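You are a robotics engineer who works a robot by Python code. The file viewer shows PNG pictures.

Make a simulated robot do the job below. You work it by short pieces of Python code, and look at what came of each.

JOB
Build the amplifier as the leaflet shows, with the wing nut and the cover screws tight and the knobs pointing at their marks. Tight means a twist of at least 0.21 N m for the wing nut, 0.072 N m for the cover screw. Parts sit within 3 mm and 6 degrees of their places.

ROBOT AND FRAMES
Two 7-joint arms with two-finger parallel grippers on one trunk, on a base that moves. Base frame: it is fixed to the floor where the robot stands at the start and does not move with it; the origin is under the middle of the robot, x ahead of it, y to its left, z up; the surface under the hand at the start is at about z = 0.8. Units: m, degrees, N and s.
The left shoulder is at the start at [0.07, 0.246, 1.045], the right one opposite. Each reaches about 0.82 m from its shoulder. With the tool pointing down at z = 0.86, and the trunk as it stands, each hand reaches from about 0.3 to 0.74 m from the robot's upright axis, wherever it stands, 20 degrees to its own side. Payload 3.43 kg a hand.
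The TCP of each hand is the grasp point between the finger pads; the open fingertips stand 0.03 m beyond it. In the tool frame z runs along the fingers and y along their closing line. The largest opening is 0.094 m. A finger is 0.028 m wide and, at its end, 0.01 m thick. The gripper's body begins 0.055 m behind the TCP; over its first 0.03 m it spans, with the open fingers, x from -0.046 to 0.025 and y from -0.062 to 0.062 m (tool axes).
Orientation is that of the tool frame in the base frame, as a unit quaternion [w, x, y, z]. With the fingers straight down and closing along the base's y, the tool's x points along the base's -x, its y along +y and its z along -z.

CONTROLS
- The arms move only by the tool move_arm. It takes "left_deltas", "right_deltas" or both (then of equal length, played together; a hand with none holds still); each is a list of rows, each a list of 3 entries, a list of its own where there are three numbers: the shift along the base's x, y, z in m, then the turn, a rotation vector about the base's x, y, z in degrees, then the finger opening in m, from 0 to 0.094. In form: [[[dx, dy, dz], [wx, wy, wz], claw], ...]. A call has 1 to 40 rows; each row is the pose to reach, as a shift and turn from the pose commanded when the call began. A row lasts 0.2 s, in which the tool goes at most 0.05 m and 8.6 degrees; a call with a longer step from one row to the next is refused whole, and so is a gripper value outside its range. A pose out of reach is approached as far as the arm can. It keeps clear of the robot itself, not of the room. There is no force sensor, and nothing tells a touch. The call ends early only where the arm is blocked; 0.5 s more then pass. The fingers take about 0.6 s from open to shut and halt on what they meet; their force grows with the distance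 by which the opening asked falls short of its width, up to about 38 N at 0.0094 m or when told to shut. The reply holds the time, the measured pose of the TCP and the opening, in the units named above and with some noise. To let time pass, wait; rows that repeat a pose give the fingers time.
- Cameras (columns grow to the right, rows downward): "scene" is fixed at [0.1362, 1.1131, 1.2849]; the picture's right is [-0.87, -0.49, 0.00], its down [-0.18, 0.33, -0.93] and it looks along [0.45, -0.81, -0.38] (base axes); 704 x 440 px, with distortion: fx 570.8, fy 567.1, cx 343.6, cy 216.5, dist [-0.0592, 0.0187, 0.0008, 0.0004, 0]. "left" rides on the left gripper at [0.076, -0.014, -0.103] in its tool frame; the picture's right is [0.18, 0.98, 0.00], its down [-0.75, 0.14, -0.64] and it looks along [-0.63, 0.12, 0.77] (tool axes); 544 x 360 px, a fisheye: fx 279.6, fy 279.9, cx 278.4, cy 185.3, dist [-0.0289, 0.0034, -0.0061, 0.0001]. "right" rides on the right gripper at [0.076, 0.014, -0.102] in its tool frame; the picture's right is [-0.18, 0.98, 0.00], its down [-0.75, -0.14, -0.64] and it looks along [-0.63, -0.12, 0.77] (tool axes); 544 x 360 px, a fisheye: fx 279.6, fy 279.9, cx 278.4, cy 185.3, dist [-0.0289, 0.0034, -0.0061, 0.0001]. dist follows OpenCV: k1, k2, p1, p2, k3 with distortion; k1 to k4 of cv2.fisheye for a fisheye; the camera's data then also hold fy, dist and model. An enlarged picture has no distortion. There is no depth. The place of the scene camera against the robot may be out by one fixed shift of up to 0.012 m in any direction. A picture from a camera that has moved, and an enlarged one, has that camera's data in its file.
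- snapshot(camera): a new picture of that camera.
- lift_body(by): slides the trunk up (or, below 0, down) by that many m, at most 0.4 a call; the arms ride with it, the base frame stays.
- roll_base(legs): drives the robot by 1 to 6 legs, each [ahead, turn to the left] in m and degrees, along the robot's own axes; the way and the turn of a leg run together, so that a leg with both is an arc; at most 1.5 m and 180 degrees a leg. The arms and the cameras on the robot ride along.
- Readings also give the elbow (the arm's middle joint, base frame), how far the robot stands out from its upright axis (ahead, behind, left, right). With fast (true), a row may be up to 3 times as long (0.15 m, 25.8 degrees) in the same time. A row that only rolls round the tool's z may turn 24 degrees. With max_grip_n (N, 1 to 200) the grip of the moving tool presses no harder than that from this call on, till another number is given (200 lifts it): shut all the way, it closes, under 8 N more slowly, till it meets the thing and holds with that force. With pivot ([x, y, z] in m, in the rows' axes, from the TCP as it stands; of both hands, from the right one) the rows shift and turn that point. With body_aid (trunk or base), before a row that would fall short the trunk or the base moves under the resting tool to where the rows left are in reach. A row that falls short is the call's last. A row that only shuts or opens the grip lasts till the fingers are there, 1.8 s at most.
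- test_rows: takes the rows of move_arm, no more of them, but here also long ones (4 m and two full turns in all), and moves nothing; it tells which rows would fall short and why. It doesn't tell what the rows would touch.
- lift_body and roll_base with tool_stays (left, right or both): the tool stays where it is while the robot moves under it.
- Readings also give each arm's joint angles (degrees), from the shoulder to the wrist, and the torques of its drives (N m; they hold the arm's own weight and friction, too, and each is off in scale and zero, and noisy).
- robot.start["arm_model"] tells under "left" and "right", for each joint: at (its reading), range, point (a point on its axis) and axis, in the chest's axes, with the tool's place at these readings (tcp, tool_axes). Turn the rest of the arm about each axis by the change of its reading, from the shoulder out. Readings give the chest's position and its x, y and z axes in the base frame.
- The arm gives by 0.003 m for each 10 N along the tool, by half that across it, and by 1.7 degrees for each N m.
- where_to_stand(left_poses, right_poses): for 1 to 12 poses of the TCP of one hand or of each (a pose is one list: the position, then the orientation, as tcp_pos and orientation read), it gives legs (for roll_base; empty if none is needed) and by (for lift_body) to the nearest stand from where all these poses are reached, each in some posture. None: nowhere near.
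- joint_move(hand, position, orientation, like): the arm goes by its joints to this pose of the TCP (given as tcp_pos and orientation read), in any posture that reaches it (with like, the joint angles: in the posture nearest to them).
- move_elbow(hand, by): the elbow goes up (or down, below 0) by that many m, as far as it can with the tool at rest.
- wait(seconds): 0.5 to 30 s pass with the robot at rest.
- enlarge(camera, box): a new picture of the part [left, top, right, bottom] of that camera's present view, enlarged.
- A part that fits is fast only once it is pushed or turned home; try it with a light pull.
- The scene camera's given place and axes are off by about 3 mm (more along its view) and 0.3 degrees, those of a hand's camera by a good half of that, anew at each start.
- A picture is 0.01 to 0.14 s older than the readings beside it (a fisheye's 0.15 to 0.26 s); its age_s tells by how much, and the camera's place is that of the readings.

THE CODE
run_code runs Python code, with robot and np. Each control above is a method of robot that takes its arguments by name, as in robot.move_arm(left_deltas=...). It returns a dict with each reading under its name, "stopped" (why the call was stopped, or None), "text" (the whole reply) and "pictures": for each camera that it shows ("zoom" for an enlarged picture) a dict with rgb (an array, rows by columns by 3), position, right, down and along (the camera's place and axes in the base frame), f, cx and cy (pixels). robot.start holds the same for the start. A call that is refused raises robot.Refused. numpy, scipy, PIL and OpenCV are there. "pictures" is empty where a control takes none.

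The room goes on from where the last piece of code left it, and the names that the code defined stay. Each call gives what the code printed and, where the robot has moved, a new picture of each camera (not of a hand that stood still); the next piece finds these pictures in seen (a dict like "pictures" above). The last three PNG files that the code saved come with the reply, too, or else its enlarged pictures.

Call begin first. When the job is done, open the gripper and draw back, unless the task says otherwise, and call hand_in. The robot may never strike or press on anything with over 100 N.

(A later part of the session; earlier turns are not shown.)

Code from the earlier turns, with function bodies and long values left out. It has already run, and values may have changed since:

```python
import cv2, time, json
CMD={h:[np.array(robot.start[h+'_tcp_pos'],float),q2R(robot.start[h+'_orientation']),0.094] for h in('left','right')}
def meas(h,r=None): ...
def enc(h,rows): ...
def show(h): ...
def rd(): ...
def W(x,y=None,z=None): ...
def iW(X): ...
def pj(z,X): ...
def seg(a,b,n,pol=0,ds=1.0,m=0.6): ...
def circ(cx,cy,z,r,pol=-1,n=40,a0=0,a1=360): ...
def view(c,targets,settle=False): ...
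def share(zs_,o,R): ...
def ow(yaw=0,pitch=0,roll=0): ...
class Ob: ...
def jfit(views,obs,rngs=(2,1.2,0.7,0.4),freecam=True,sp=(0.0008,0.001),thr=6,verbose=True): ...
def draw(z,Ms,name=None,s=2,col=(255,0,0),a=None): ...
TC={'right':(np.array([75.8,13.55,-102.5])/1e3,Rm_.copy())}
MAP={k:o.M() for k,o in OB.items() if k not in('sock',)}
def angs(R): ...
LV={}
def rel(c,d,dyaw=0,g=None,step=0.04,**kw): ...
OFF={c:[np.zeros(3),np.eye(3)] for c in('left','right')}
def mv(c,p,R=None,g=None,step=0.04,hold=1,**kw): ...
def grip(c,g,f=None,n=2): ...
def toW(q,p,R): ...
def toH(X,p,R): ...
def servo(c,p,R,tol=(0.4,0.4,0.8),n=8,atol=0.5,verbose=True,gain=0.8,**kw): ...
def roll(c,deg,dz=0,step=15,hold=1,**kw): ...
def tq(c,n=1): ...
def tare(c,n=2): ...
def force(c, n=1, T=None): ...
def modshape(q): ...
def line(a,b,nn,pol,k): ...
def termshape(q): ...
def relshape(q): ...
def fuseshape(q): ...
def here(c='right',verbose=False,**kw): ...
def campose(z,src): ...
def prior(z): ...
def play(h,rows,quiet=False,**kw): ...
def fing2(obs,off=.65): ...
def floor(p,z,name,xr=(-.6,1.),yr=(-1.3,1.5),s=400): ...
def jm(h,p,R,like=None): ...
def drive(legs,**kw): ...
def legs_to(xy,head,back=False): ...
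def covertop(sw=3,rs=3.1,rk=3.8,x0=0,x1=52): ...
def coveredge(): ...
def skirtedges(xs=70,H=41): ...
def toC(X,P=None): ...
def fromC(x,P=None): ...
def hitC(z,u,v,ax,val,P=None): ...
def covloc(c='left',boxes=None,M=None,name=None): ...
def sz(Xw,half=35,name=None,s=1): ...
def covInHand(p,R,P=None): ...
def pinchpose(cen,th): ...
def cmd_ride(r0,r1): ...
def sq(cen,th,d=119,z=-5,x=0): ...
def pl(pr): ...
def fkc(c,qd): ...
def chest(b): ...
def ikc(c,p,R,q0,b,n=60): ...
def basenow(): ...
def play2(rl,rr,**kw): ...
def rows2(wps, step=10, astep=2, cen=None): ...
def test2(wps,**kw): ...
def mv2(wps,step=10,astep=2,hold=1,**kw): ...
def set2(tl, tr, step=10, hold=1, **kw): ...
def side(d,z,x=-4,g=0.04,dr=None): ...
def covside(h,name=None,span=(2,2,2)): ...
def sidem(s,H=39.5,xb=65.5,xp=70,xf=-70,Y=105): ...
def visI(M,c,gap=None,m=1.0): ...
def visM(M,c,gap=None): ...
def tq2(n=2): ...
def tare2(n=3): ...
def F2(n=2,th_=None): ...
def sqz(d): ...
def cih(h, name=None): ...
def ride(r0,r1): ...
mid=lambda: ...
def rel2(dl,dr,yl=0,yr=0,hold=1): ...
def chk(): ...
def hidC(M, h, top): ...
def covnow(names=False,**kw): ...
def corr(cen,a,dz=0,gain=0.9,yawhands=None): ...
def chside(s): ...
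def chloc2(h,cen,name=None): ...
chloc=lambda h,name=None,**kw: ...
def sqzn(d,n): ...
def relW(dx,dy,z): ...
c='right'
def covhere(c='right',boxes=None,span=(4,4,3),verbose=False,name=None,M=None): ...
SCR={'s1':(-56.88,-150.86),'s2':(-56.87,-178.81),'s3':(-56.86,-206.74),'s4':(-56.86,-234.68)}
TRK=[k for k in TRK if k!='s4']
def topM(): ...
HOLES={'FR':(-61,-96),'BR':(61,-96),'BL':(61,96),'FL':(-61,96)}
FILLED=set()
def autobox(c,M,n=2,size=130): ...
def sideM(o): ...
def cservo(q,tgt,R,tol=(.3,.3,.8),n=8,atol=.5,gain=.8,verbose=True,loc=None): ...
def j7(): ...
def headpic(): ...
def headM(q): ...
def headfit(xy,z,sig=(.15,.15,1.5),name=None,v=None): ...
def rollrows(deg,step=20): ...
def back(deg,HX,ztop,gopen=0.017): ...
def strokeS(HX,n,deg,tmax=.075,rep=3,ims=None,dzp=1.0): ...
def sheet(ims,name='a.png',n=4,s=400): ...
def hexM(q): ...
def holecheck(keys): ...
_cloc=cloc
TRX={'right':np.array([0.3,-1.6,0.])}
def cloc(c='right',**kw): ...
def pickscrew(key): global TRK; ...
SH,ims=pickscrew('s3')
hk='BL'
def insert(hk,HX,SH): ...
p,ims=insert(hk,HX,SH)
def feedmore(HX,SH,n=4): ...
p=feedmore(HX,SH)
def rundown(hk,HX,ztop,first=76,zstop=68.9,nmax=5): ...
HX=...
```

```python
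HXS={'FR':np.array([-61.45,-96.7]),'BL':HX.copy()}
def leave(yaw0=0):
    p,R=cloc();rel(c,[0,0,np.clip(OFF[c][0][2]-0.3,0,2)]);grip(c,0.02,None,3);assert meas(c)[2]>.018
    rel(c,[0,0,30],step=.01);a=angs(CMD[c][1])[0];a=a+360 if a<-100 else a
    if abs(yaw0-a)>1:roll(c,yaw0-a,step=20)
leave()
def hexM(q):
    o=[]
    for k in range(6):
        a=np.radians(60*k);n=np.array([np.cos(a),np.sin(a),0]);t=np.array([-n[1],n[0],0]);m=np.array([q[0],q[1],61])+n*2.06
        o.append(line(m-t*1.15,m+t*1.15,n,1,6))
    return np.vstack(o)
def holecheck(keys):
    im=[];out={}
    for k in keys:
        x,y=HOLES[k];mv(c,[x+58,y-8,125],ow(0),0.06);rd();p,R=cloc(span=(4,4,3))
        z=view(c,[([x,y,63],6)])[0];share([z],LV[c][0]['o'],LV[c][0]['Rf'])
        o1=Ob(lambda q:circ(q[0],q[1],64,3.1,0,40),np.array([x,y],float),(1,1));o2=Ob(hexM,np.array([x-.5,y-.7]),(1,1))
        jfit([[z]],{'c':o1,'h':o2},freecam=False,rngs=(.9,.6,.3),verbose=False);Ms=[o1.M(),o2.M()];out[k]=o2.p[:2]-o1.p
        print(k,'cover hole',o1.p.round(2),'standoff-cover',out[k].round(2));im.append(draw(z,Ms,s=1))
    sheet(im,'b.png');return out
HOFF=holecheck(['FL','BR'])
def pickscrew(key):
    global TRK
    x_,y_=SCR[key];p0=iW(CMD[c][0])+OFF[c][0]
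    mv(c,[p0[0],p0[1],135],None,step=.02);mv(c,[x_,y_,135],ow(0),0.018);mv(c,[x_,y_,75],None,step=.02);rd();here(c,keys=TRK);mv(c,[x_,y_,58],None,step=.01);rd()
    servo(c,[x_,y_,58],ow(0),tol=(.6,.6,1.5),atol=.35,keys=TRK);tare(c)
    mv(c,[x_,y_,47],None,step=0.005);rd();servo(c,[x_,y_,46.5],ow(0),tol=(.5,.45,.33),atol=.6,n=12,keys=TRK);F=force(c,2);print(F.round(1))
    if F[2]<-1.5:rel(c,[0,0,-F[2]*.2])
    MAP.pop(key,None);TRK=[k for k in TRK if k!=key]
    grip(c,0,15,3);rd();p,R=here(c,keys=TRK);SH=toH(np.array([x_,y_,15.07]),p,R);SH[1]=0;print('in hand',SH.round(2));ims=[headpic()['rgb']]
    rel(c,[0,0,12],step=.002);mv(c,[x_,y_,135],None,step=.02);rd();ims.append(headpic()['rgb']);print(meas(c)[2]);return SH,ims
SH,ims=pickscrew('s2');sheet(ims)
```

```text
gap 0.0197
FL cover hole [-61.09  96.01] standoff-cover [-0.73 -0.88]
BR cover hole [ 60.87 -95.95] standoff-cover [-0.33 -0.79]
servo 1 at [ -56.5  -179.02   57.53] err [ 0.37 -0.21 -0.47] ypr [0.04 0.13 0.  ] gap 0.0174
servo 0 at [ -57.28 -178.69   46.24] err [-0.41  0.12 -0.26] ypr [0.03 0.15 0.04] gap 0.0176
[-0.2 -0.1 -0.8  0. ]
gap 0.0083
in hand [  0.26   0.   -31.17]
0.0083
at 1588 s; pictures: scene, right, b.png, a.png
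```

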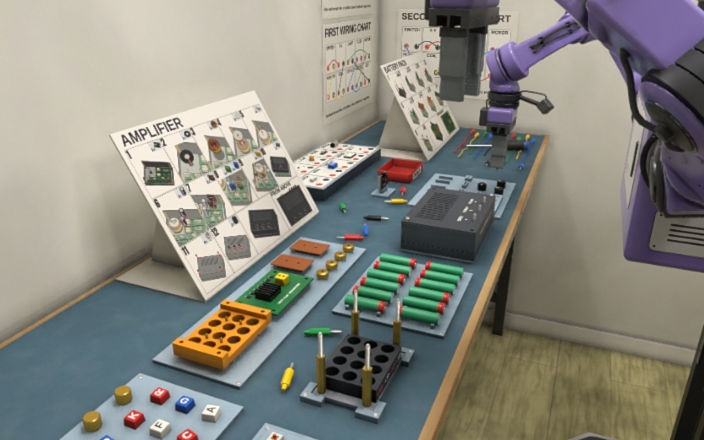

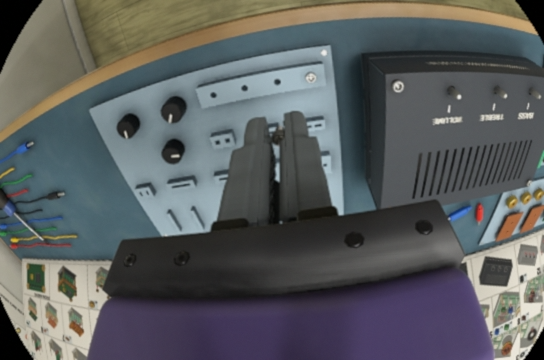

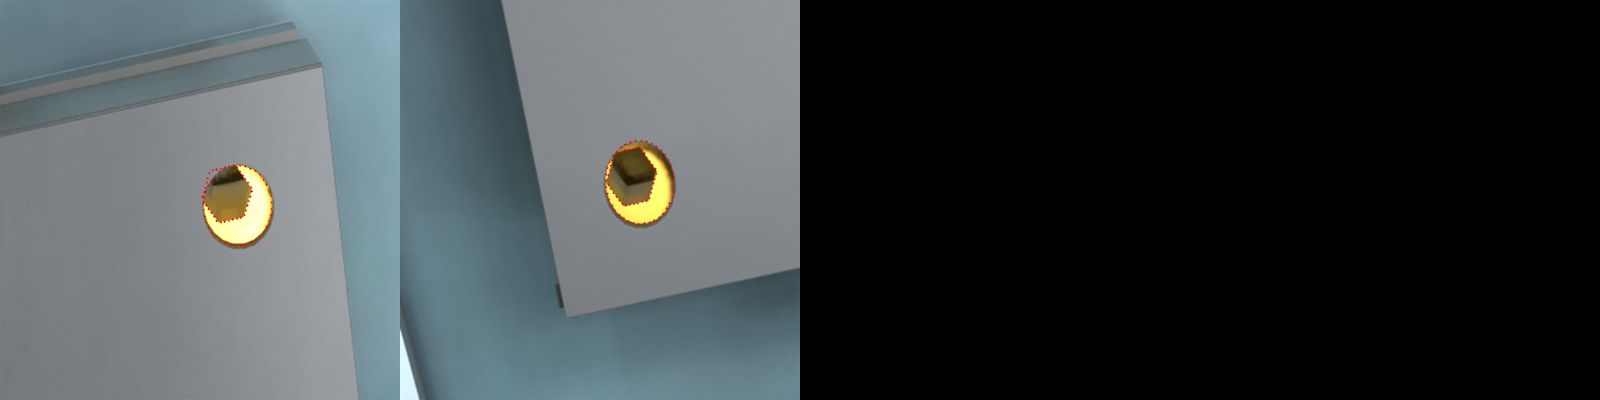

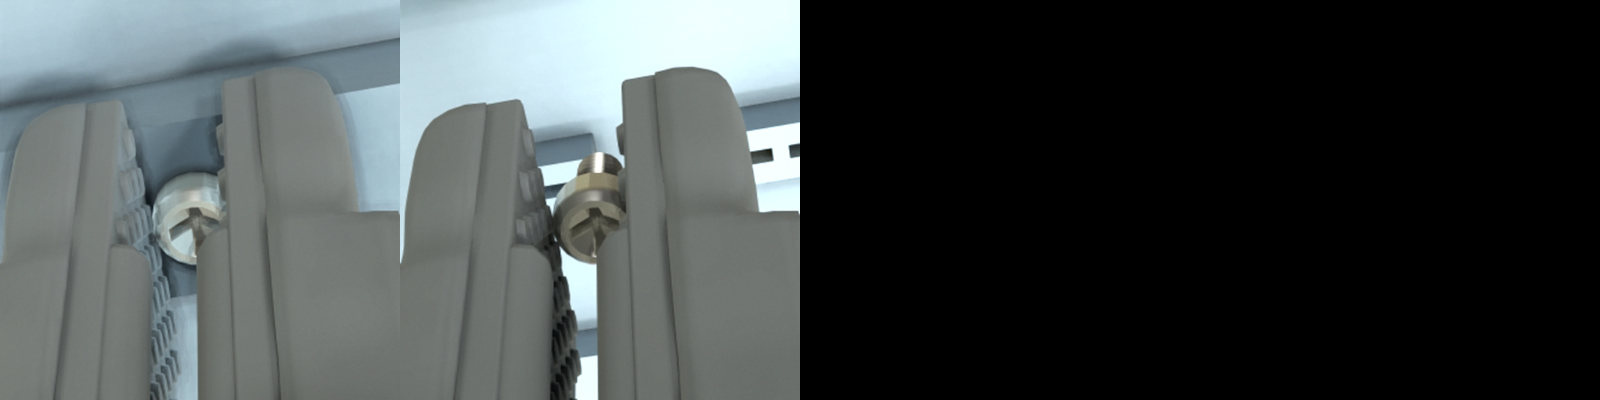

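```python
def sideM(o):
    out=[];d=np.array([-.55,-.8,0]+[0]*7)
    if o[0]<-85:out+=[seg([-70,-105,2.9],[-70,105,2.9],[0,0,1],1,5,1)+d,seg([-70,-105,6],[-70,105,6],[0,0,1],-1,5,1)+d]
    for s in(-1,1):
        if s*o[1]>120:out+=[seg([-70,105*s,2.9],[70,105*s,2.9],[0,0,1],1,5,1)+d,seg([-70,105*s,6],[70,105*s,6],[0,0,1],-1,5,1)+d]
        if o[0]<-85 or s*o[1]>120:out.append(seg([-70,105*s,24],[-70,105*s,62],[-1,s,0],0,2,1))
    return out
def insert(hk,HX,SH,dt=(0,0)):
    qt=SH+[dt[0],dt[1],-8];mid_=(np.array(HOLES[hk])+HX)/2
    mv(c,[*HX,135],None,step=.03);mv(c,[*HX,116],None,step=.02);rd();cloc(span=(4,4,3));mv(c,[*HX,108],None,step=.01);rd()
    p,R,e=cservo(qt,np.r_[mid_,66.2],ow(0),n=10)
    tare(c,3);ims=[headpic()['rgb']];e=np.zeros(3)
    for i in range(10):
        rel(c,[-.6*e[0],-.6*e[1],-1.2],step=.003);rd();p,R=cloc();tip=toW(qt,p,R);e=tip-np.r_[HX if tip[2]<64.2 else mid_,64];F=force(c);print('  ',p.round(2),'tip',e.round(2),'off',OFF[c][0].round(1),F.round(1))
        if F[2]<-2.3:break
    ims.append(headpic()['rgb']);return p,ims
hk='FL';HX=np.array(HOLES[hk])+HOFF[hk]
p,ims=insert(hk,HX,SH,(0,.3));sheet(ims);sz([*HX,66],12,'b.png')
```

```text
servo 4 tool [-61.95  95.37 104.93] err [-0.14  0.04 -0.44] ypr [-0.01  0.28 -0.11] gap 0.0083
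   [-62.77  95.13 103.83] tip [-0.96 -0.2   0.65] off [ 0.4 -3.4  0.3] [-0.1  0.1 -0.1  0. ]
   [-61.74  95.7  102.72] tip [ 0.44  0.81 -0.46] off [ 0.8 -2.9  0.3] [-0.1  0.  -0.   0. ]
   [-62.2   95.74 102.43] tip [-0.01  0.86 -0.74] off [ 0.6 -2.4  1.3] [ 0.   0.1 -0.8  0. ]
   [-61.77  95.01 101.25] tip [ 0.42  0.12 -1.92] off [ 1.1 -2.6  1.3] [-0. -0. -0. -0.]
   [-62.6   94.74 100.11] tip [-0.4  -0.15 -3.06] off [ 0.5 -2.8  1.3] [ 0.2  0.6 -1.   0. ]
   [-62.2   94.93  99.03] tip [-0.02  0.1  -4.14] off [ 0.6 -2.7  1.5] [ 0.6 -2.3 -0.7 -0. ]
   [-62.27  95.07  98.01] tip [-0.07  0.29 -5.16] off [ 0.6 -2.5  1.6] [-0.6 -3.8  0.  -0. ]
   [-62.26  95.09  98.01] tip [-0.08  0.3  -5.16] off [ 0.5 -2.3  2.8] [-0.8 -2.8 -5.1 -0. ]
at 1607 s; pictures: scene, right, a.png, b.png
```

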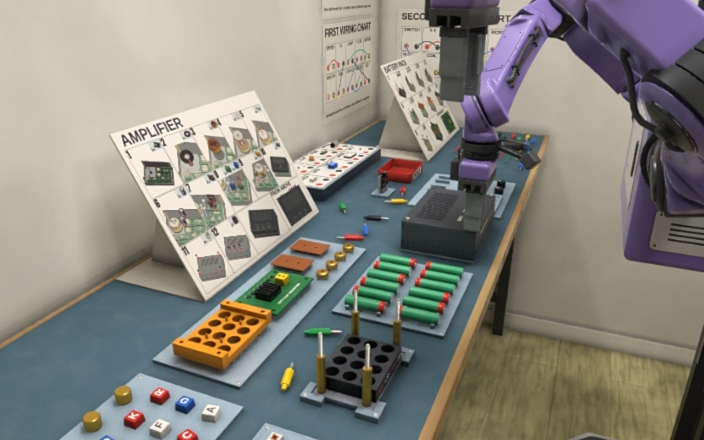

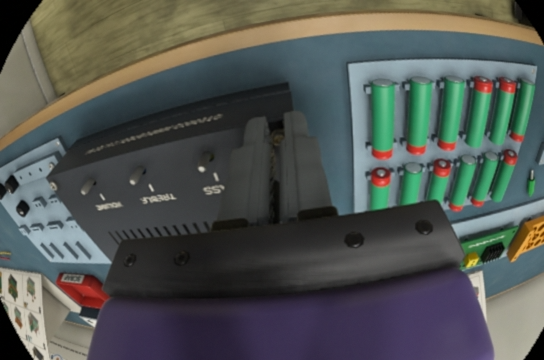

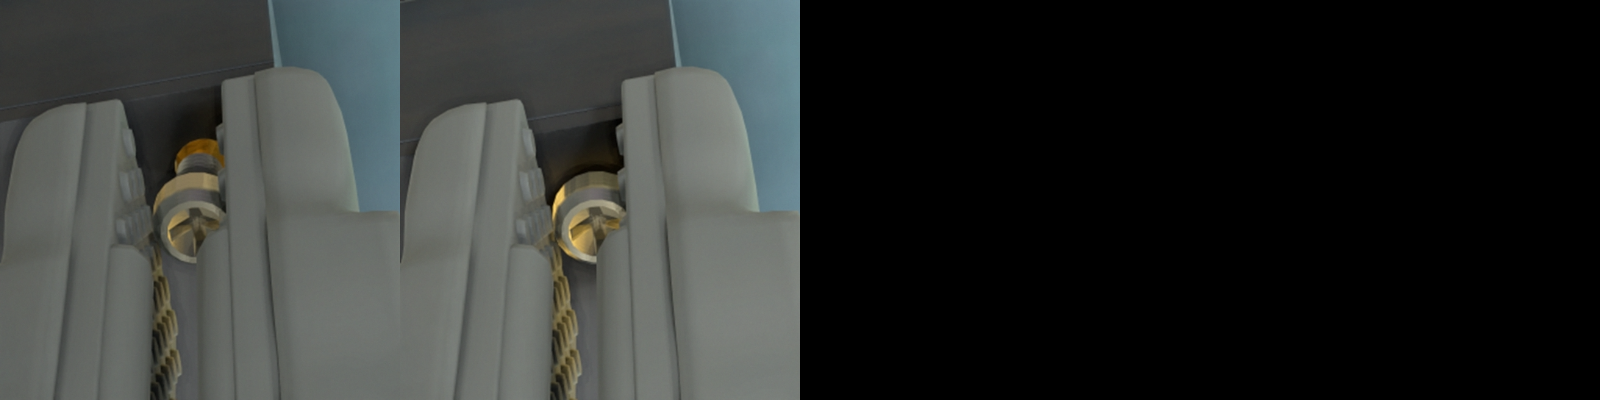

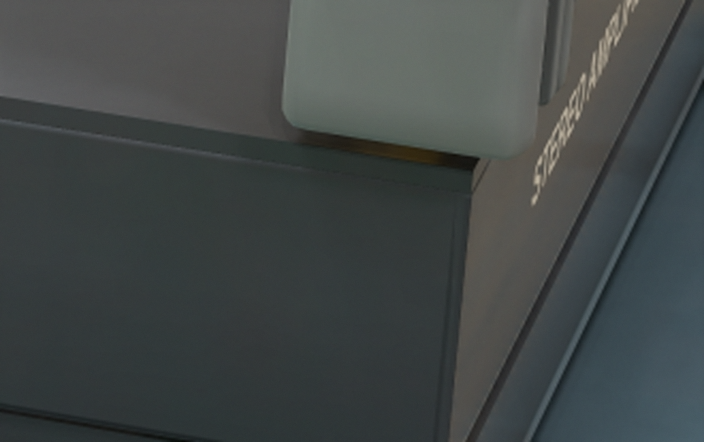

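```python
print(j7());rel(c,[0,0.5,0.6])
HX,zt=rundown(hk,HX,71.2,first=55);HXS[hk]=HX.copy()
```

```text
99.1
   [-62.02  95.31  97.72] yaw -55.23 cmd -55.15 off [ 0.8 -2.6  2.1] head 71.01 T7 0.04 140.5 0.0083
gap 0.0172
servo 9 tool [-61.63  95.03  98.69] err [ 0.15 -0.15  0.19] ypr [-145.22   -0.02    0.16] gap 0.0172
head [-61.79  95.2   71.4 ] j7 -82.1
gap 0.0079
   [-62.08  94.68  98.03] yaw 79.37 cmd 79.85 off [ 1.2 -2.7  1.2] head 70.84 T7 0.035 35.1 0.0079
   [-61.94  95.21  97.51] yaw -55.67 cmd -55.15 off [ 1.3 -2.2  1. ] head 70.54 T7 0.02 140.8 0.0079
gap 0.0169
servo 10 tool [-61.56  96.32  97.82] err [ 0.27  1.06 -0.16] ypr [-145.34    0.      0.25] gap 0.0169
head [-61.74  95.17  70.88] j7 -81.2
gap 0.0077
   [-62.11  94.66  97.04] yaw 80.01 cmd 79.85 off [ 1.6 -3.8  0.9] head 69.87 T7 -0.0 35.5 0.0076
   [-62.25  95.56  96.61] yaw -55.23 cmd -55.15 off [ 1.5 -2.9  0.8] head 70.0 T7 0.005 143.9 0.008
gap 0.0167
servo 5 tool [-61.81  95.14  97.04] err [ 0.05 -0.11 -0.32] ypr [-145.16   -0.08    0.27] gap 0.0167
head [-61.76  95.16  70.26] j7 -81.3
gap 0.0078
   [-62.07  94.76  96.46] yaw 79.38 cmd 79.85 off [ 1.3 -3.6 -0.1] head 69.3 T7 0.038 35.3 0.0078
   [-62.01  95.23  96.1 ] yaw -55.23 cmd -55.15 off [ 1.3 -3.2 -0.1] head 69.41 T7 -0.002 140.9 0.0078
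gap 0.017
servo 4 tool [-62.06  95.65  96.94] err [-0.23  0.38  0.2 ] ypr [-145.18    0.      0.25] gap 0.017
head [-61.76  95.15  69.64] j7 -81.2
gap 0.0076
   [-62.02  94.74  96.29] yaw 79.59 cmd 79.85 off [ 1.3 -3.5  1.1] head 69.11 T7 0.008 35.6 0.0076
   [-61.99  95.42  95.75] yaw -55.29 cmd -55.15 off [ 1.3 -2.8  0.9] head 68.83 T7 0.012 141.9 0.0076
gap 0.0168
servo 8 tool [-61.73  95.27  96.36] err [0.05 0.01 0.24] ypr [-145.39    0.08    0.21] gap 0.0168
head [-61.79  95.13  69.02] j7 -80.5
gap 0.0076
   [-61.91  95.42  95.73] yaw 79.82 cmd 79.85 off [ 1.9 -2.8  0.7] head 68.51 T7 0.002 35.5 0.0075
   [-61.57  94.7   95.19] yaw -55.41 cmd -55.15 off [ 2.2 -3.5  0.4] head 68.2 T7 0.05 142.3 0.0075
at 1721 s; pictures: scene, right, a.png
```

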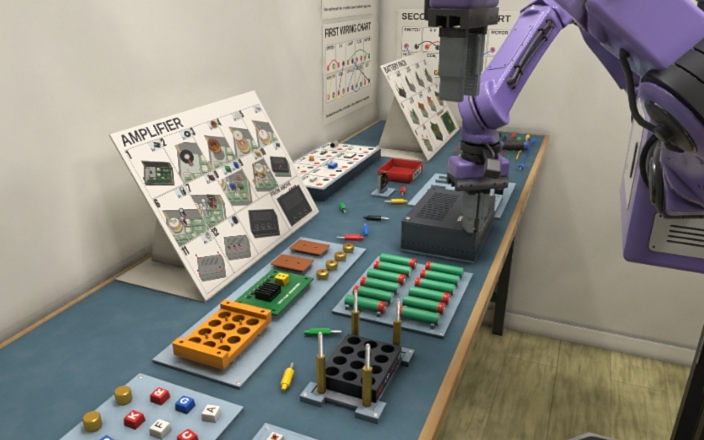

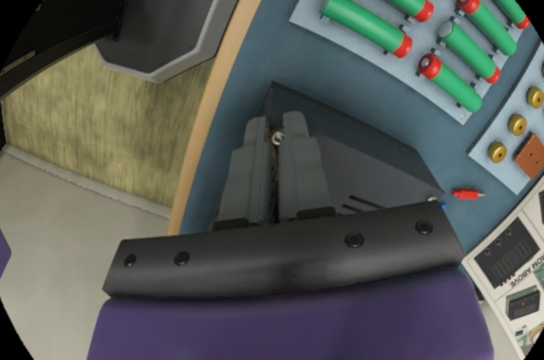

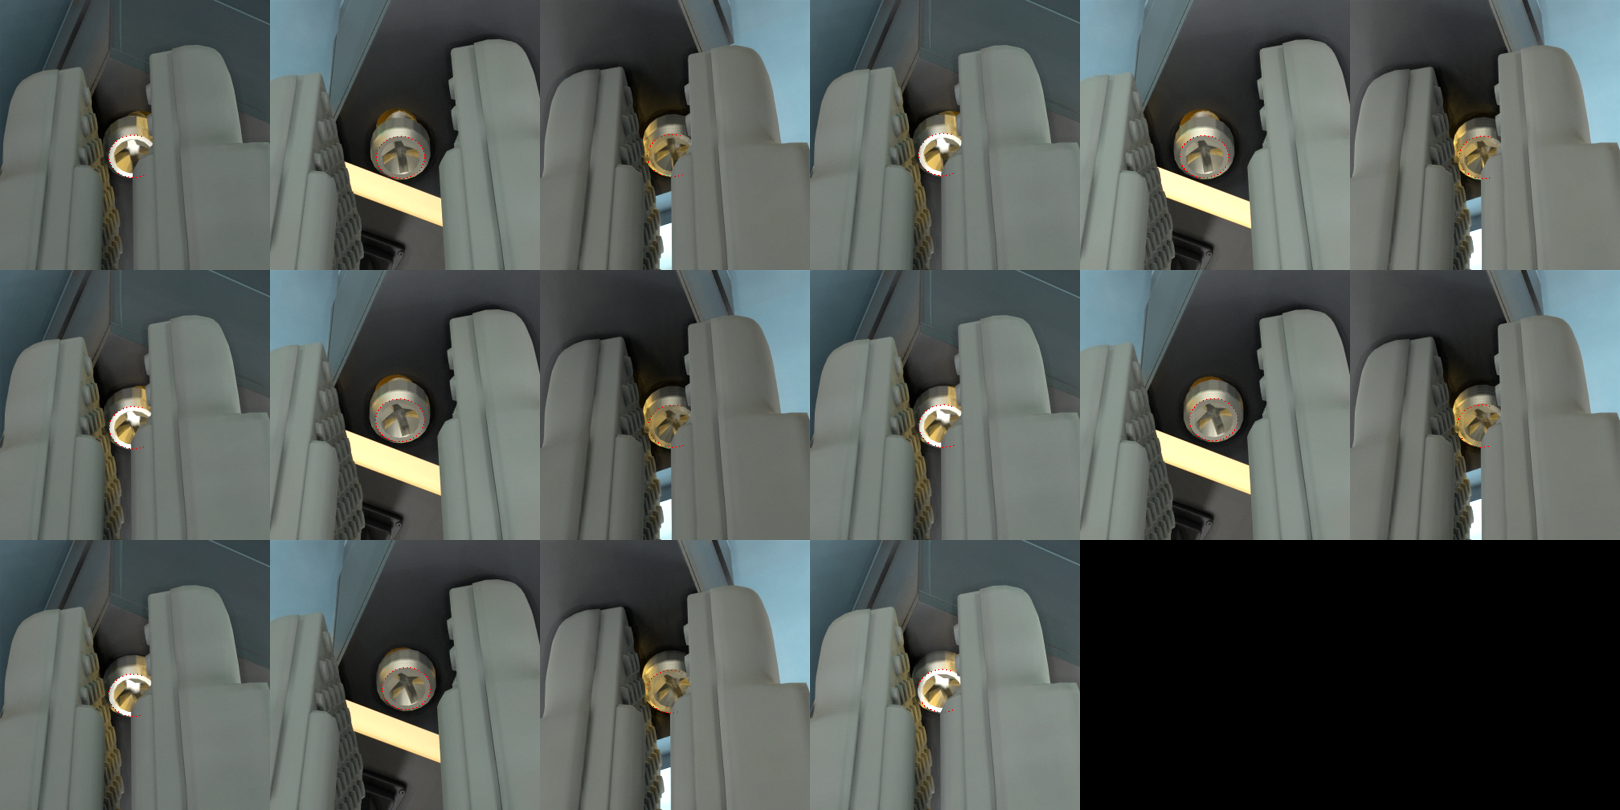

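```python
leave();HOFF=holecheck(['BR'])
SH,ims=pickscrew('s1')
hk='BR';HX=np.array(HOLES[hk])+HOFF[hk]
if abs(meas(c)[2]-.0082)<.0008:
    p,im2=insert(hk,HX,SH);sheet(ims+im2)
```

```text
gap 0.0195
BR cover hole [ 60.8  -95.96] standoff-cover [-0.23 -0.77]
servo 1 at [ -56.74 -151.33   57.9 ] err [ 0.14 -0.47 -0.1 ] ypr [-0.28  0.07 -0.1 ] gap 0.0182
servo 1 at [ -57.2  -150.59   46.23] err [-0.32  0.27 -0.27] ypr [-0.3   0.12 -0.12] gap 0.0182
[-0.   0.2 -0.   0. ]
gap 0.0084
in hand [  0.13   0.   -31.07]
0.0084
servo 10 tool [ 60.47 -96.09 104.39] err [-0.19  0.24 -0.88] ypr [-0.33  0.13 -0.07] gap 0.008
   [ 60.47 -96.06 104.37] tip [-0.2   0.27  1.31] off [ 0.7 -2.8  1.2] [ 0.  -0.2 -0.  -0. ]
   [ 60.56 -95.96 103.19] tip [0.01 0.75 0.12] off [ 0.7 -2.5  1.2] [-0.  -0.3  0.2 -0. ]
   [ 59.76 -96.3  103.1 ] tip [-0.79  0.42  0.04] off [-0.1 -2.4  2.4] [-0.1 -0.1  0.2  0. ]
   [ 60.25 -97.16 102.02] tip [-0.28 -0.46 -1.05] off [-0.1 -3.   2.5] [-0.3 -0.2  0.2  0. ]
   [ 60.34 -97.11 100.83] tip [-0.18 -0.42 -2.23] off [-0.2 -3.3  2.5] [ 0.5  0.2 -0.7  0. ]
   [ 60.21 -96.35  99.33] tip [-0.36  0.33 -3.73] off [-0.4 -2.8  2.2] [ 0.3  0.1 -0.1 -0. ]
   [ 60.17 -96.67  98.47] tip [-0.4   0.01 -4.6 ] off [-0.7 -2.9  2.5] [ 0.2  1.  -1.  -0. ]
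   [ 60.11 -96.68  98.45] tip [-0.39  0.   -4.61] off [-1.  -2.9  3.7] [-0.2  0.8 -4.2 -0. ]
at 1767 s; pictures: scene, right, b.png, a.png
```

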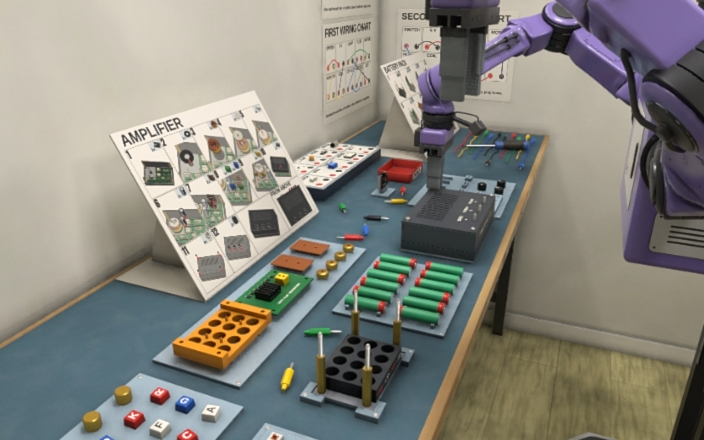

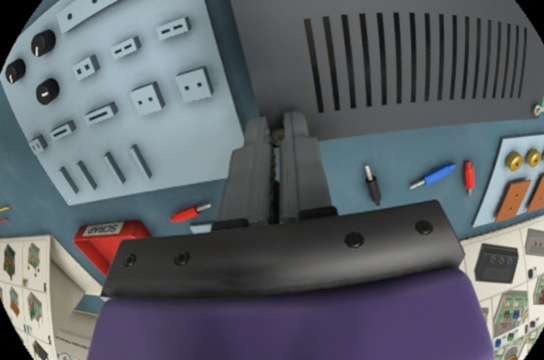

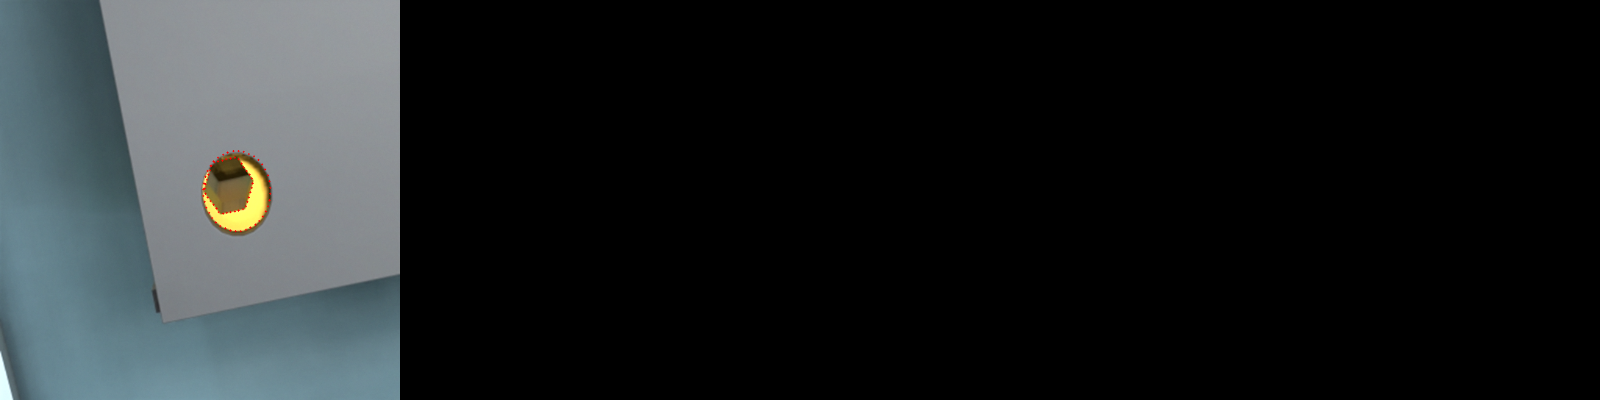

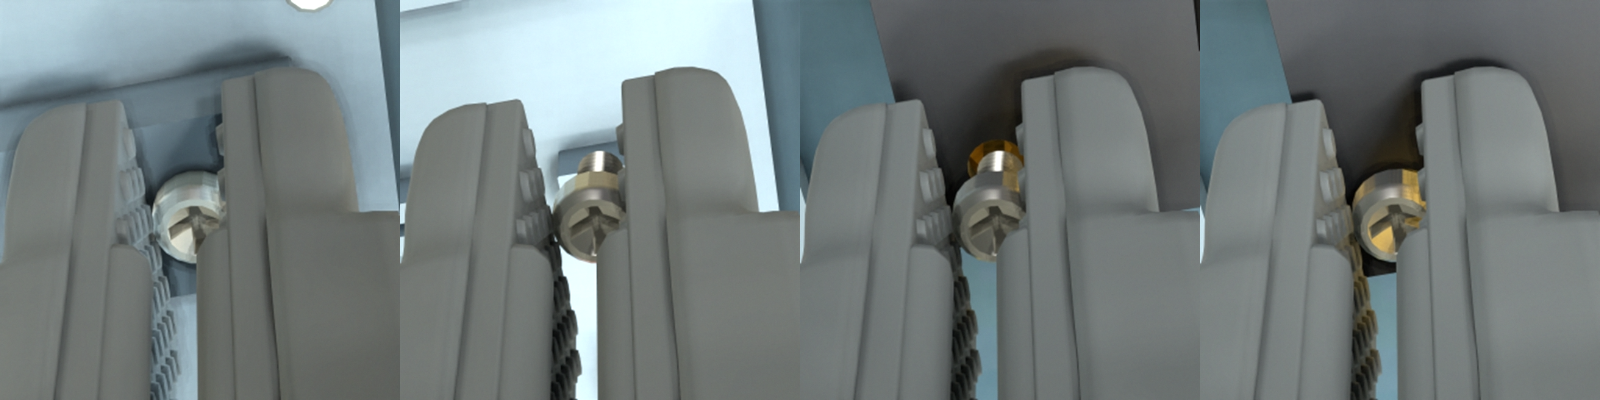

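```python
print(j7())
HX,zt=rundown(hk,HX,71.3,first=76);HXS[hk]=HX.copy()
```

```text
79.7
   [ 60.52 -96.37  98.11] yaw -76.05 cmd -76.05 off [-0.6 -2.6  3.5] head 71.04 T7 0.047 142.1 0.008
gap 0.017
servo 3 tool [ 60.94 -96.78  98.29] err [ 0.22 -0.14 -0.14] ypr [-166.25   -0.03    0.26] gap 0.017
head [ 60.74 -96.73  71.34] j7 -94.1
gap 0.0077
   [ 60.15 -97.24  98.07] yaw 58.68 cmd 58.95 off [ 0.9 -2.4  0.8] head 70.79 T7 0.032 27.8 0.0078
   [ 60.44 -96.04  97.69] yaw -75.99 cmd -76.05 off [ 1.2 -1.2  0.7] head 70.5 T7 0.008 140.4 0.0078
gap 0.0171
servo 1 tool [ 60.44 -96.61  98.02] err [-0.24  0.01  0.21] ypr [-165.99   -0.07    0.27] gap 0.0171
head [ 60.67 -96.77  70.72] j7 -94.4
gap 0.0077
   [ 60.47 -96.98  98.37] yaw 58.46 cmd 58.95 off [ 1.2 -3.   1. ] head 71.26 T7 0.01 27.7 0.0079
   [ 60.24 -96.41  98.07] yaw -76.4 cmd -76.05 off [ 1.  -2.4  1. ] head 71.09 T7 0.02 140.9 0.0079
gap 0.0167
servo 1 tool [ 60.63 -96.69  97.21] err [-0.04 -0.07  0.  ] ypr [-166.13   -0.01    0.3 ] gap 0.0167
head [ 60.69 -96.75  70.11] j7 -94.0
gap 0.0079
   [ 60.47 -96.56  97.01] yaw 58.55 cmd 58.95 off [ 1.1 -2.7  0.8] head 69.57 T7 0.01 27.3 0.0079
   [ 60.52 -96.71  96.63] yaw -76.46 cmd -76.05 off [ 1.2 -2.9  0.8] head 69.32 T7 0.03 140.3 0.0078
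gap 0.017
servo 10 tool [ 61.14 -95.68  96.83] err [0.39 0.88 0.29] ypr [-166.29    0.18    0.35] gap 0.017
head [ 60.68 -96.75  69.44] j7 -93.7
gap 0.0077
   [ 60.21 -97.17  96.62] yaw 58.72 cmd 58.95 off [ 1.3 -4.1  1.7] head 69.23 T7 0.038 28.0 0.0079
   [ 60.43 -96.1   96.12] yaw -76.34 cmd -76.05 off [ 1.5 -3.1  1.5] head 68.71 T7 0.015 140.7 0.0079
at 1844 s; pictures: scene, right, a.png
```

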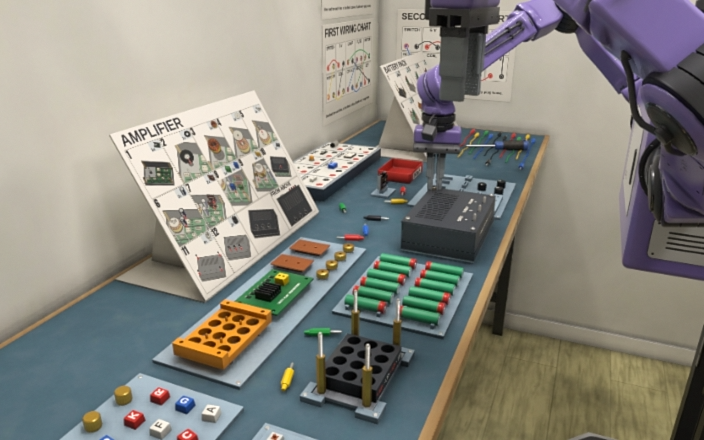

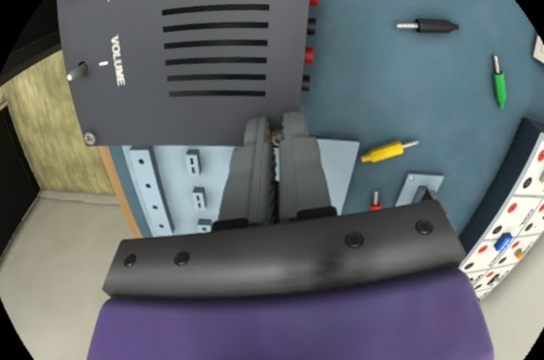

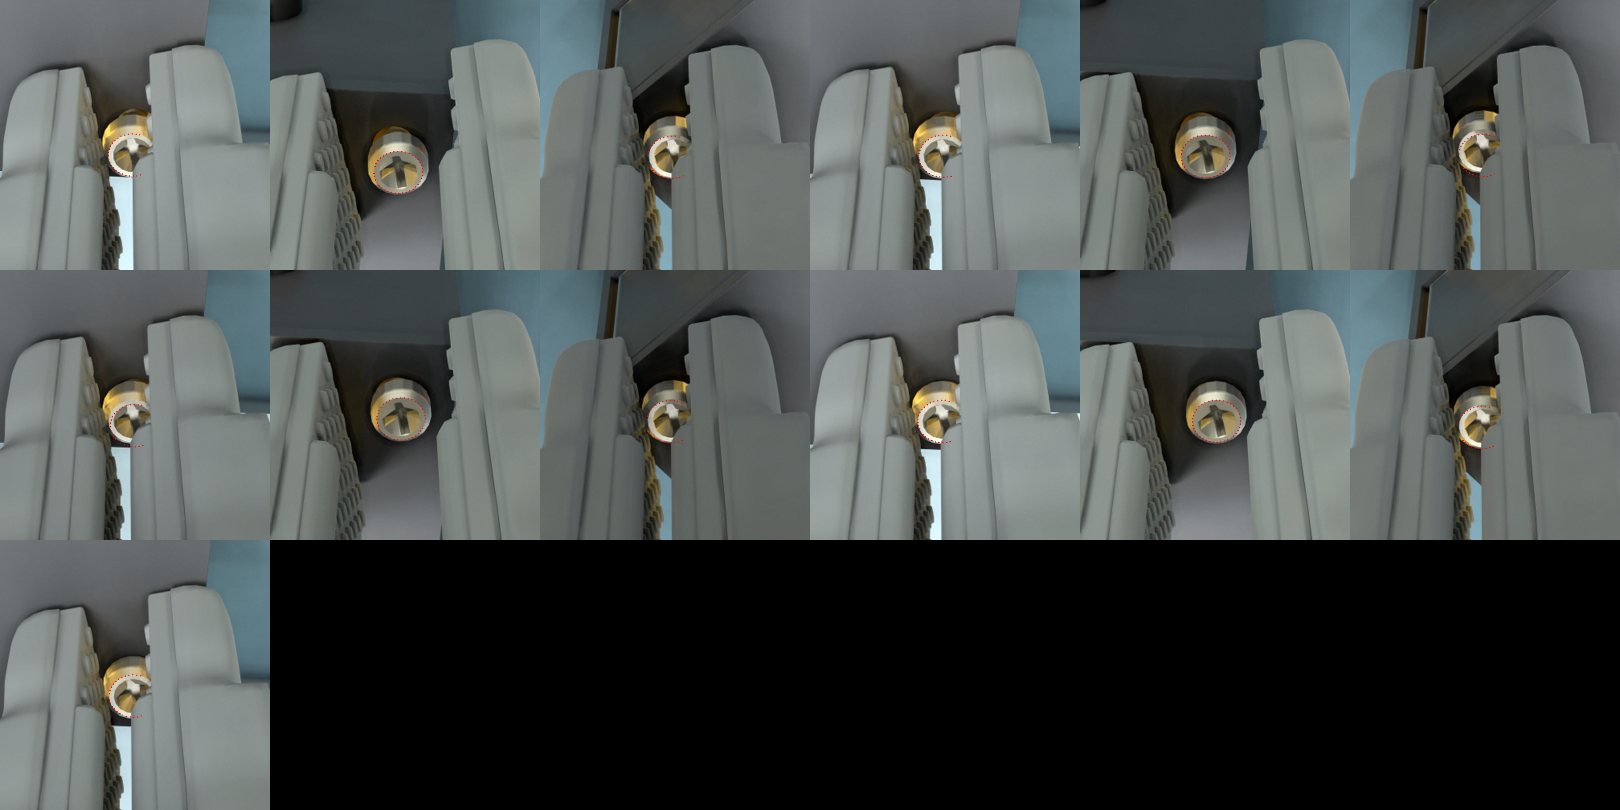

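```python
def back(deg,HX,ztop,gopen=0.017,zmin=96.1):
    p,R=cloc();rel(c,[0,0,np.clip(OFF[c][0][2]-0.3,0,2)]);grip(c,gopen,None,3);assert meas(c)[2]>gopen-.002
    if p[2]<97.3:rel(c,[0,0,97.3-p[2]])
    if deg:r=roll(c,deg,step=20);assert not r['stopped']
    rd();cloc();hp,im=headfit(HX,ztop)
    zt=max(hp[2]+27.1,zmin);yaw=angs(CMD[c][1])[0]
    for k in range(3):
        p,R,e=cservo(np.array([0,0,-29.]),np.r_[HX,zt-29],ow(yaw),tol=(.4,.4,.35),atol=.7,n=10)
        if (abs(e)<[.5,.5,.45]).all():break
    print('head',hp.round(2),'j7',j7());return hp,im
ims=[];hp,im=back(270,HX,68.8);grip(c,0,30,3);ims.append(headpic()['rgb'])
ok,zt=strokeS(HX,3,90,ims=ims,rep=6,dzp=.5,tmax=.07)
if ok:
    hp,im=back(270,HX,68.2);grip(c,0,30,3);ims.append(headpic()['rgb']);ok,zt=strokeS(HX,13,20,ims=ims,rep=6,dzp=.5,tmax=.125)
sheet(ims,n=6,s=270)
```

```text
gap 0.017
servo 3 tool [ 60.9  -96.66  95.88] err [ 0.16 -0.07 -0.22] ypr [-166.28    0.18    0.29] gap 0.017
head [ 60.68 -96.75  68.88] j7 -93.5
gap 0.0079
   [ 60.38 -97.24  95.78] yaw 103.6 cmd 103.95 off [ 1.7 -3.7  0.6] head 68.66 T7 0.03 -12.3 0.0079
   [ 59.78 -96.8   95.6 ] yaw 13.68 cmd 13.95 off [ 1.1 -3.2  0.5] head 67.96 T7 0.038 67.7 0.0079
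   [ 60.26 -96.81  95.43] yaw -76.26 cmd -76.05 off [ 1.6 -3.3  0.5] head 68.87 T7 0.013 141.4 0.0079
gap 0.017
servo 2 tool [ 60.65 -96.44  95.94] err [ 0.01  0.23 -0.16] ypr [-166.39   -0.05    0.18] gap 0.017
head [ 60.7  -96.85  68.7 ] j7 -93.1
gap 0.0075
   [ 60.81 -97.    95.77] yaw 173.77 cmd 173.95 off [ 2.  -3.3  0.4] head 68.38 T7 0.008 -75.1 0.0075
   [ 60.44 -97.26  95.83] yaw 153.88 cmd 153.95 off [ 1.6 -3.5  0.5] head 68.14 T7 0.042 -57.6 0.0075
   [ 61.3  -97.53  95.94] yaw 134.07 cmd 133.95 off [ 2.5 -3.8  0.6] head 68.74 T7 0.055 -39.5 0.0071
   [ 60.75 -97.1   95.41] yaw 113.98 cmd 113.95 off [ 1.9 -3.4  0.1] head 67.6 T7 0.058 -20.8 0.0077
   [ 60.66 -96.68  95.65] yaw 93.67 cmd 93.95 off [ 1.9 -2.9  0.4] head 68.99 T7 0.05 -2.3 0.0075
   [ 60.65 -96.51  95.76] yaw 73.86 cmd 73.95 off [ 1.8 -2.8  0.5] head 68.33 T7 0.032 15.4 0.0075
   [ 60.02 -97.46  95.94] yaw 53.72 cmd 53.95 off [ 1.2 -3.7  0.7] head 68.32 T7 0.053 33.4 0.0075
   [ 60.35 -97.09  96.39] yaw 33.87 cmd 33.95 off [ 1.5 -3.3  1.2] head 68.75 T7 0.06 50.7 0.0075
   [ 59.82 -97.33  96.35] yaw 14.02 cmd 13.95 off [ 1.  -3.6  1.2] head 69.08 T7 0.063 67.9 0.0074
   [ 59.58 -97.02  96.39] yaw -6.21 cmd -6.05 off [ 0.8 -3.3  1.2] head 68.8 T7 0.062 85.5 0.0075
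   [ 58.98 -96.39  96.37] yaw -26.25 cmd -26.05 off [ 0.2 -2.6  1.2] head 69.25 T7 0.03 102.2 0.0074
   [ 60.   -96.74  96.21] yaw -46.22 cmd -46.05 off [ 1.2 -3.   1.1] head 69.24 T7 0.03 118.3 0.0075
   [ 60.06 -96.29  96.24] yaw -66.24 cmd -66.05 off [ 1.3 -2.5  1.2] head 68.68 T7 0.035 134.0 0.0075
at 1928 s; pictures: scene, right, a.png
```

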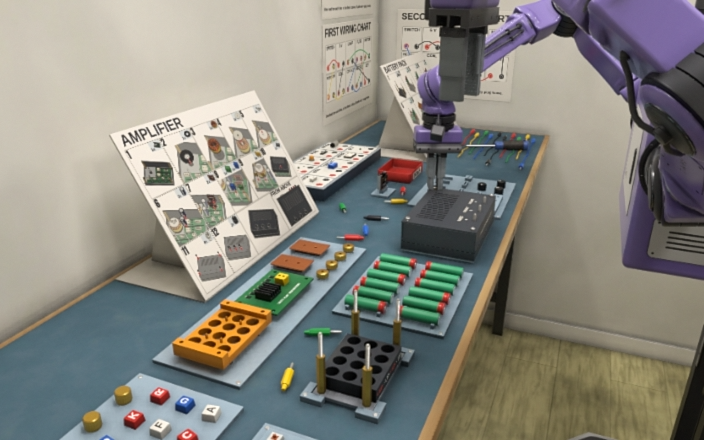

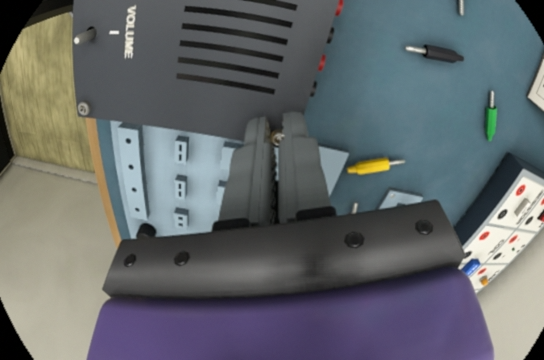

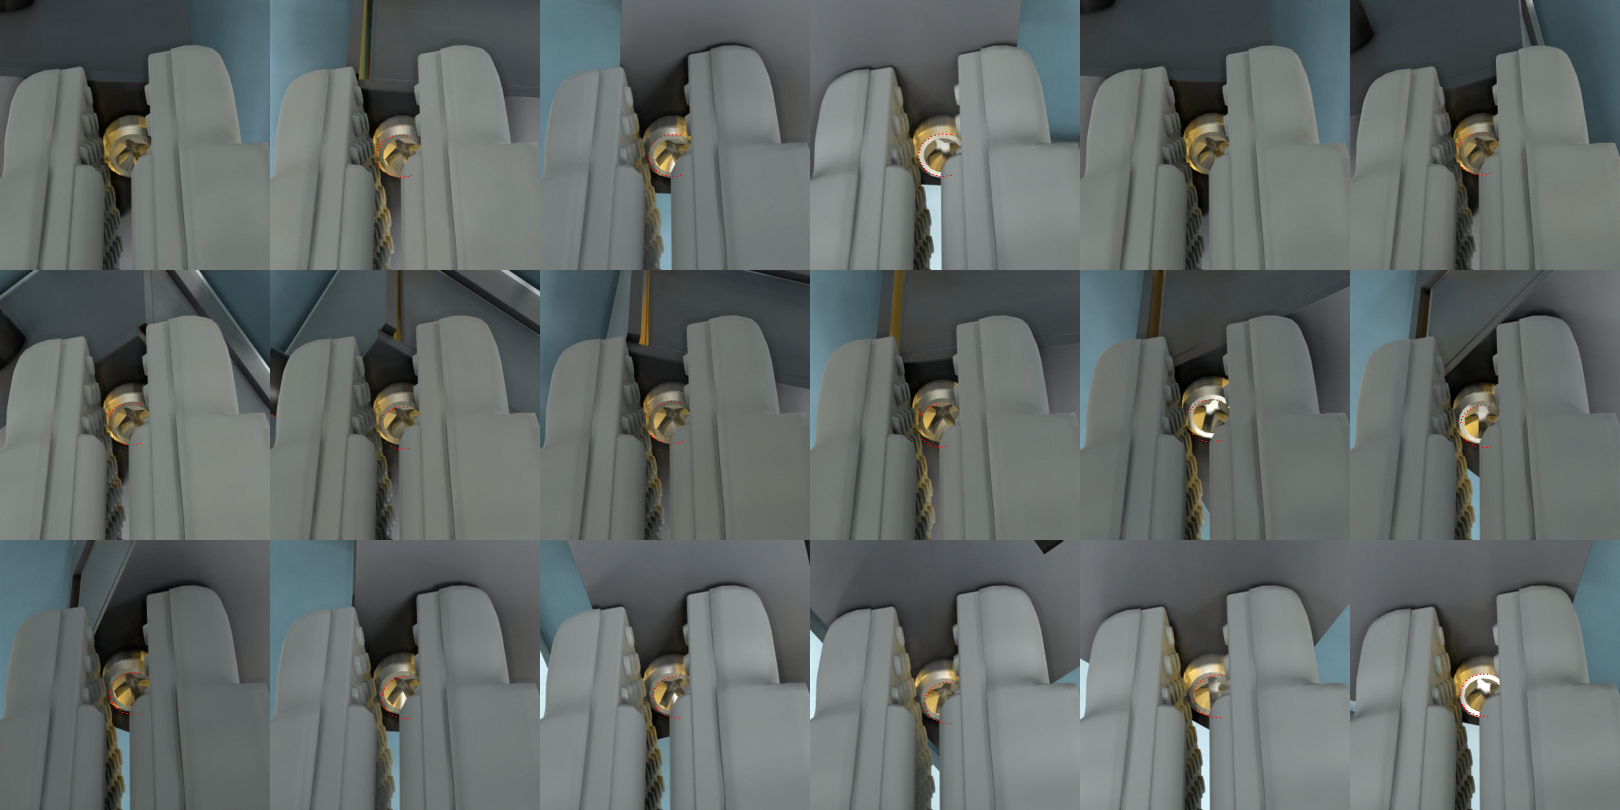

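```python
def rect_head(hp,R_=5.5,s=30):
    z_=headpic();share([z_],LV[c][0]['o'],LV[c][0]['Rf']);g=np.arange(-R_,R_,1/s)
    G=np.stack([hp[0]-g[:,None]+0*g[None],hp[1]-g[None]+0*g[:,None],np.full((len(g),len(g)),hp[2])],-1);uv=pj(z_,W(G)).astype(np.float32)
    return cv2.remap(z_['rgb'],uv[...,0],uv[...,1],cv2.INTER_CUBIC)
ims=[];hp,im=back(260,HX,68.5);rd();cloc();hp,im=headfit(HX,hp[2]);print(hp);ims+=[im,rect_head(hp)]
grip(c,0,200,3);print('base',tq(c,8)[6])
for i in range(4):
    r=roll(c,-22.5,step=23,hold=0);T=[r[c+'_joint torques'][6]]+[rd()[c+'_joint torques'][6] for k in range(5)];print(T,np.mean(T).round(3),meas(c)[2]);ims.append(headpic()['rgb'])
hp,im=back(90,HX,68.5);rd();cloc();hp,im=headfit(HX,hp[2]);print(hp);ims+=[im,rect_head(hp)]
sheet(ims)
```

```text
gap 0.0177
servo 6 tool [ 60.49 -96.34  95.96] err [-0.25  0.23 -0.14] ypr [-166.13    0.17    0.33] gap 0.0177
head [ 60.7  -96.77  68.65] j7 -93.2
[ 60.7028 -96.8509  68.7191]
gap 0.0072
base 0.037500000000000006
[0.18, 0.02, 0.08, 0.04, 0.02, 0.08] 0.07 0.0074
[0.05, 0.0, 0.03, 0.04, -0.01, -0.03] 0.013 0.0067
[0.14, 0.08, 0.08, 0.03, 0.06, 0.04] 0.072 0.0072
[0.09, 0.08, 0.06, 0.04, 0.05, 0.02] 0.057 0.0074
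gap 0.0173
servo 1 tool [ 60.87 -96.8   95.94] err [ 0.23 -0.19 -0.16] ypr [-166.17   -0.02    0.32] gap 0.0173
head [ 60.7  -96.74  68.63] j7 -93.7
[ 60.7066 -96.8701  68.6793]
at 1964 s; pictures: scene, right, a.png
```

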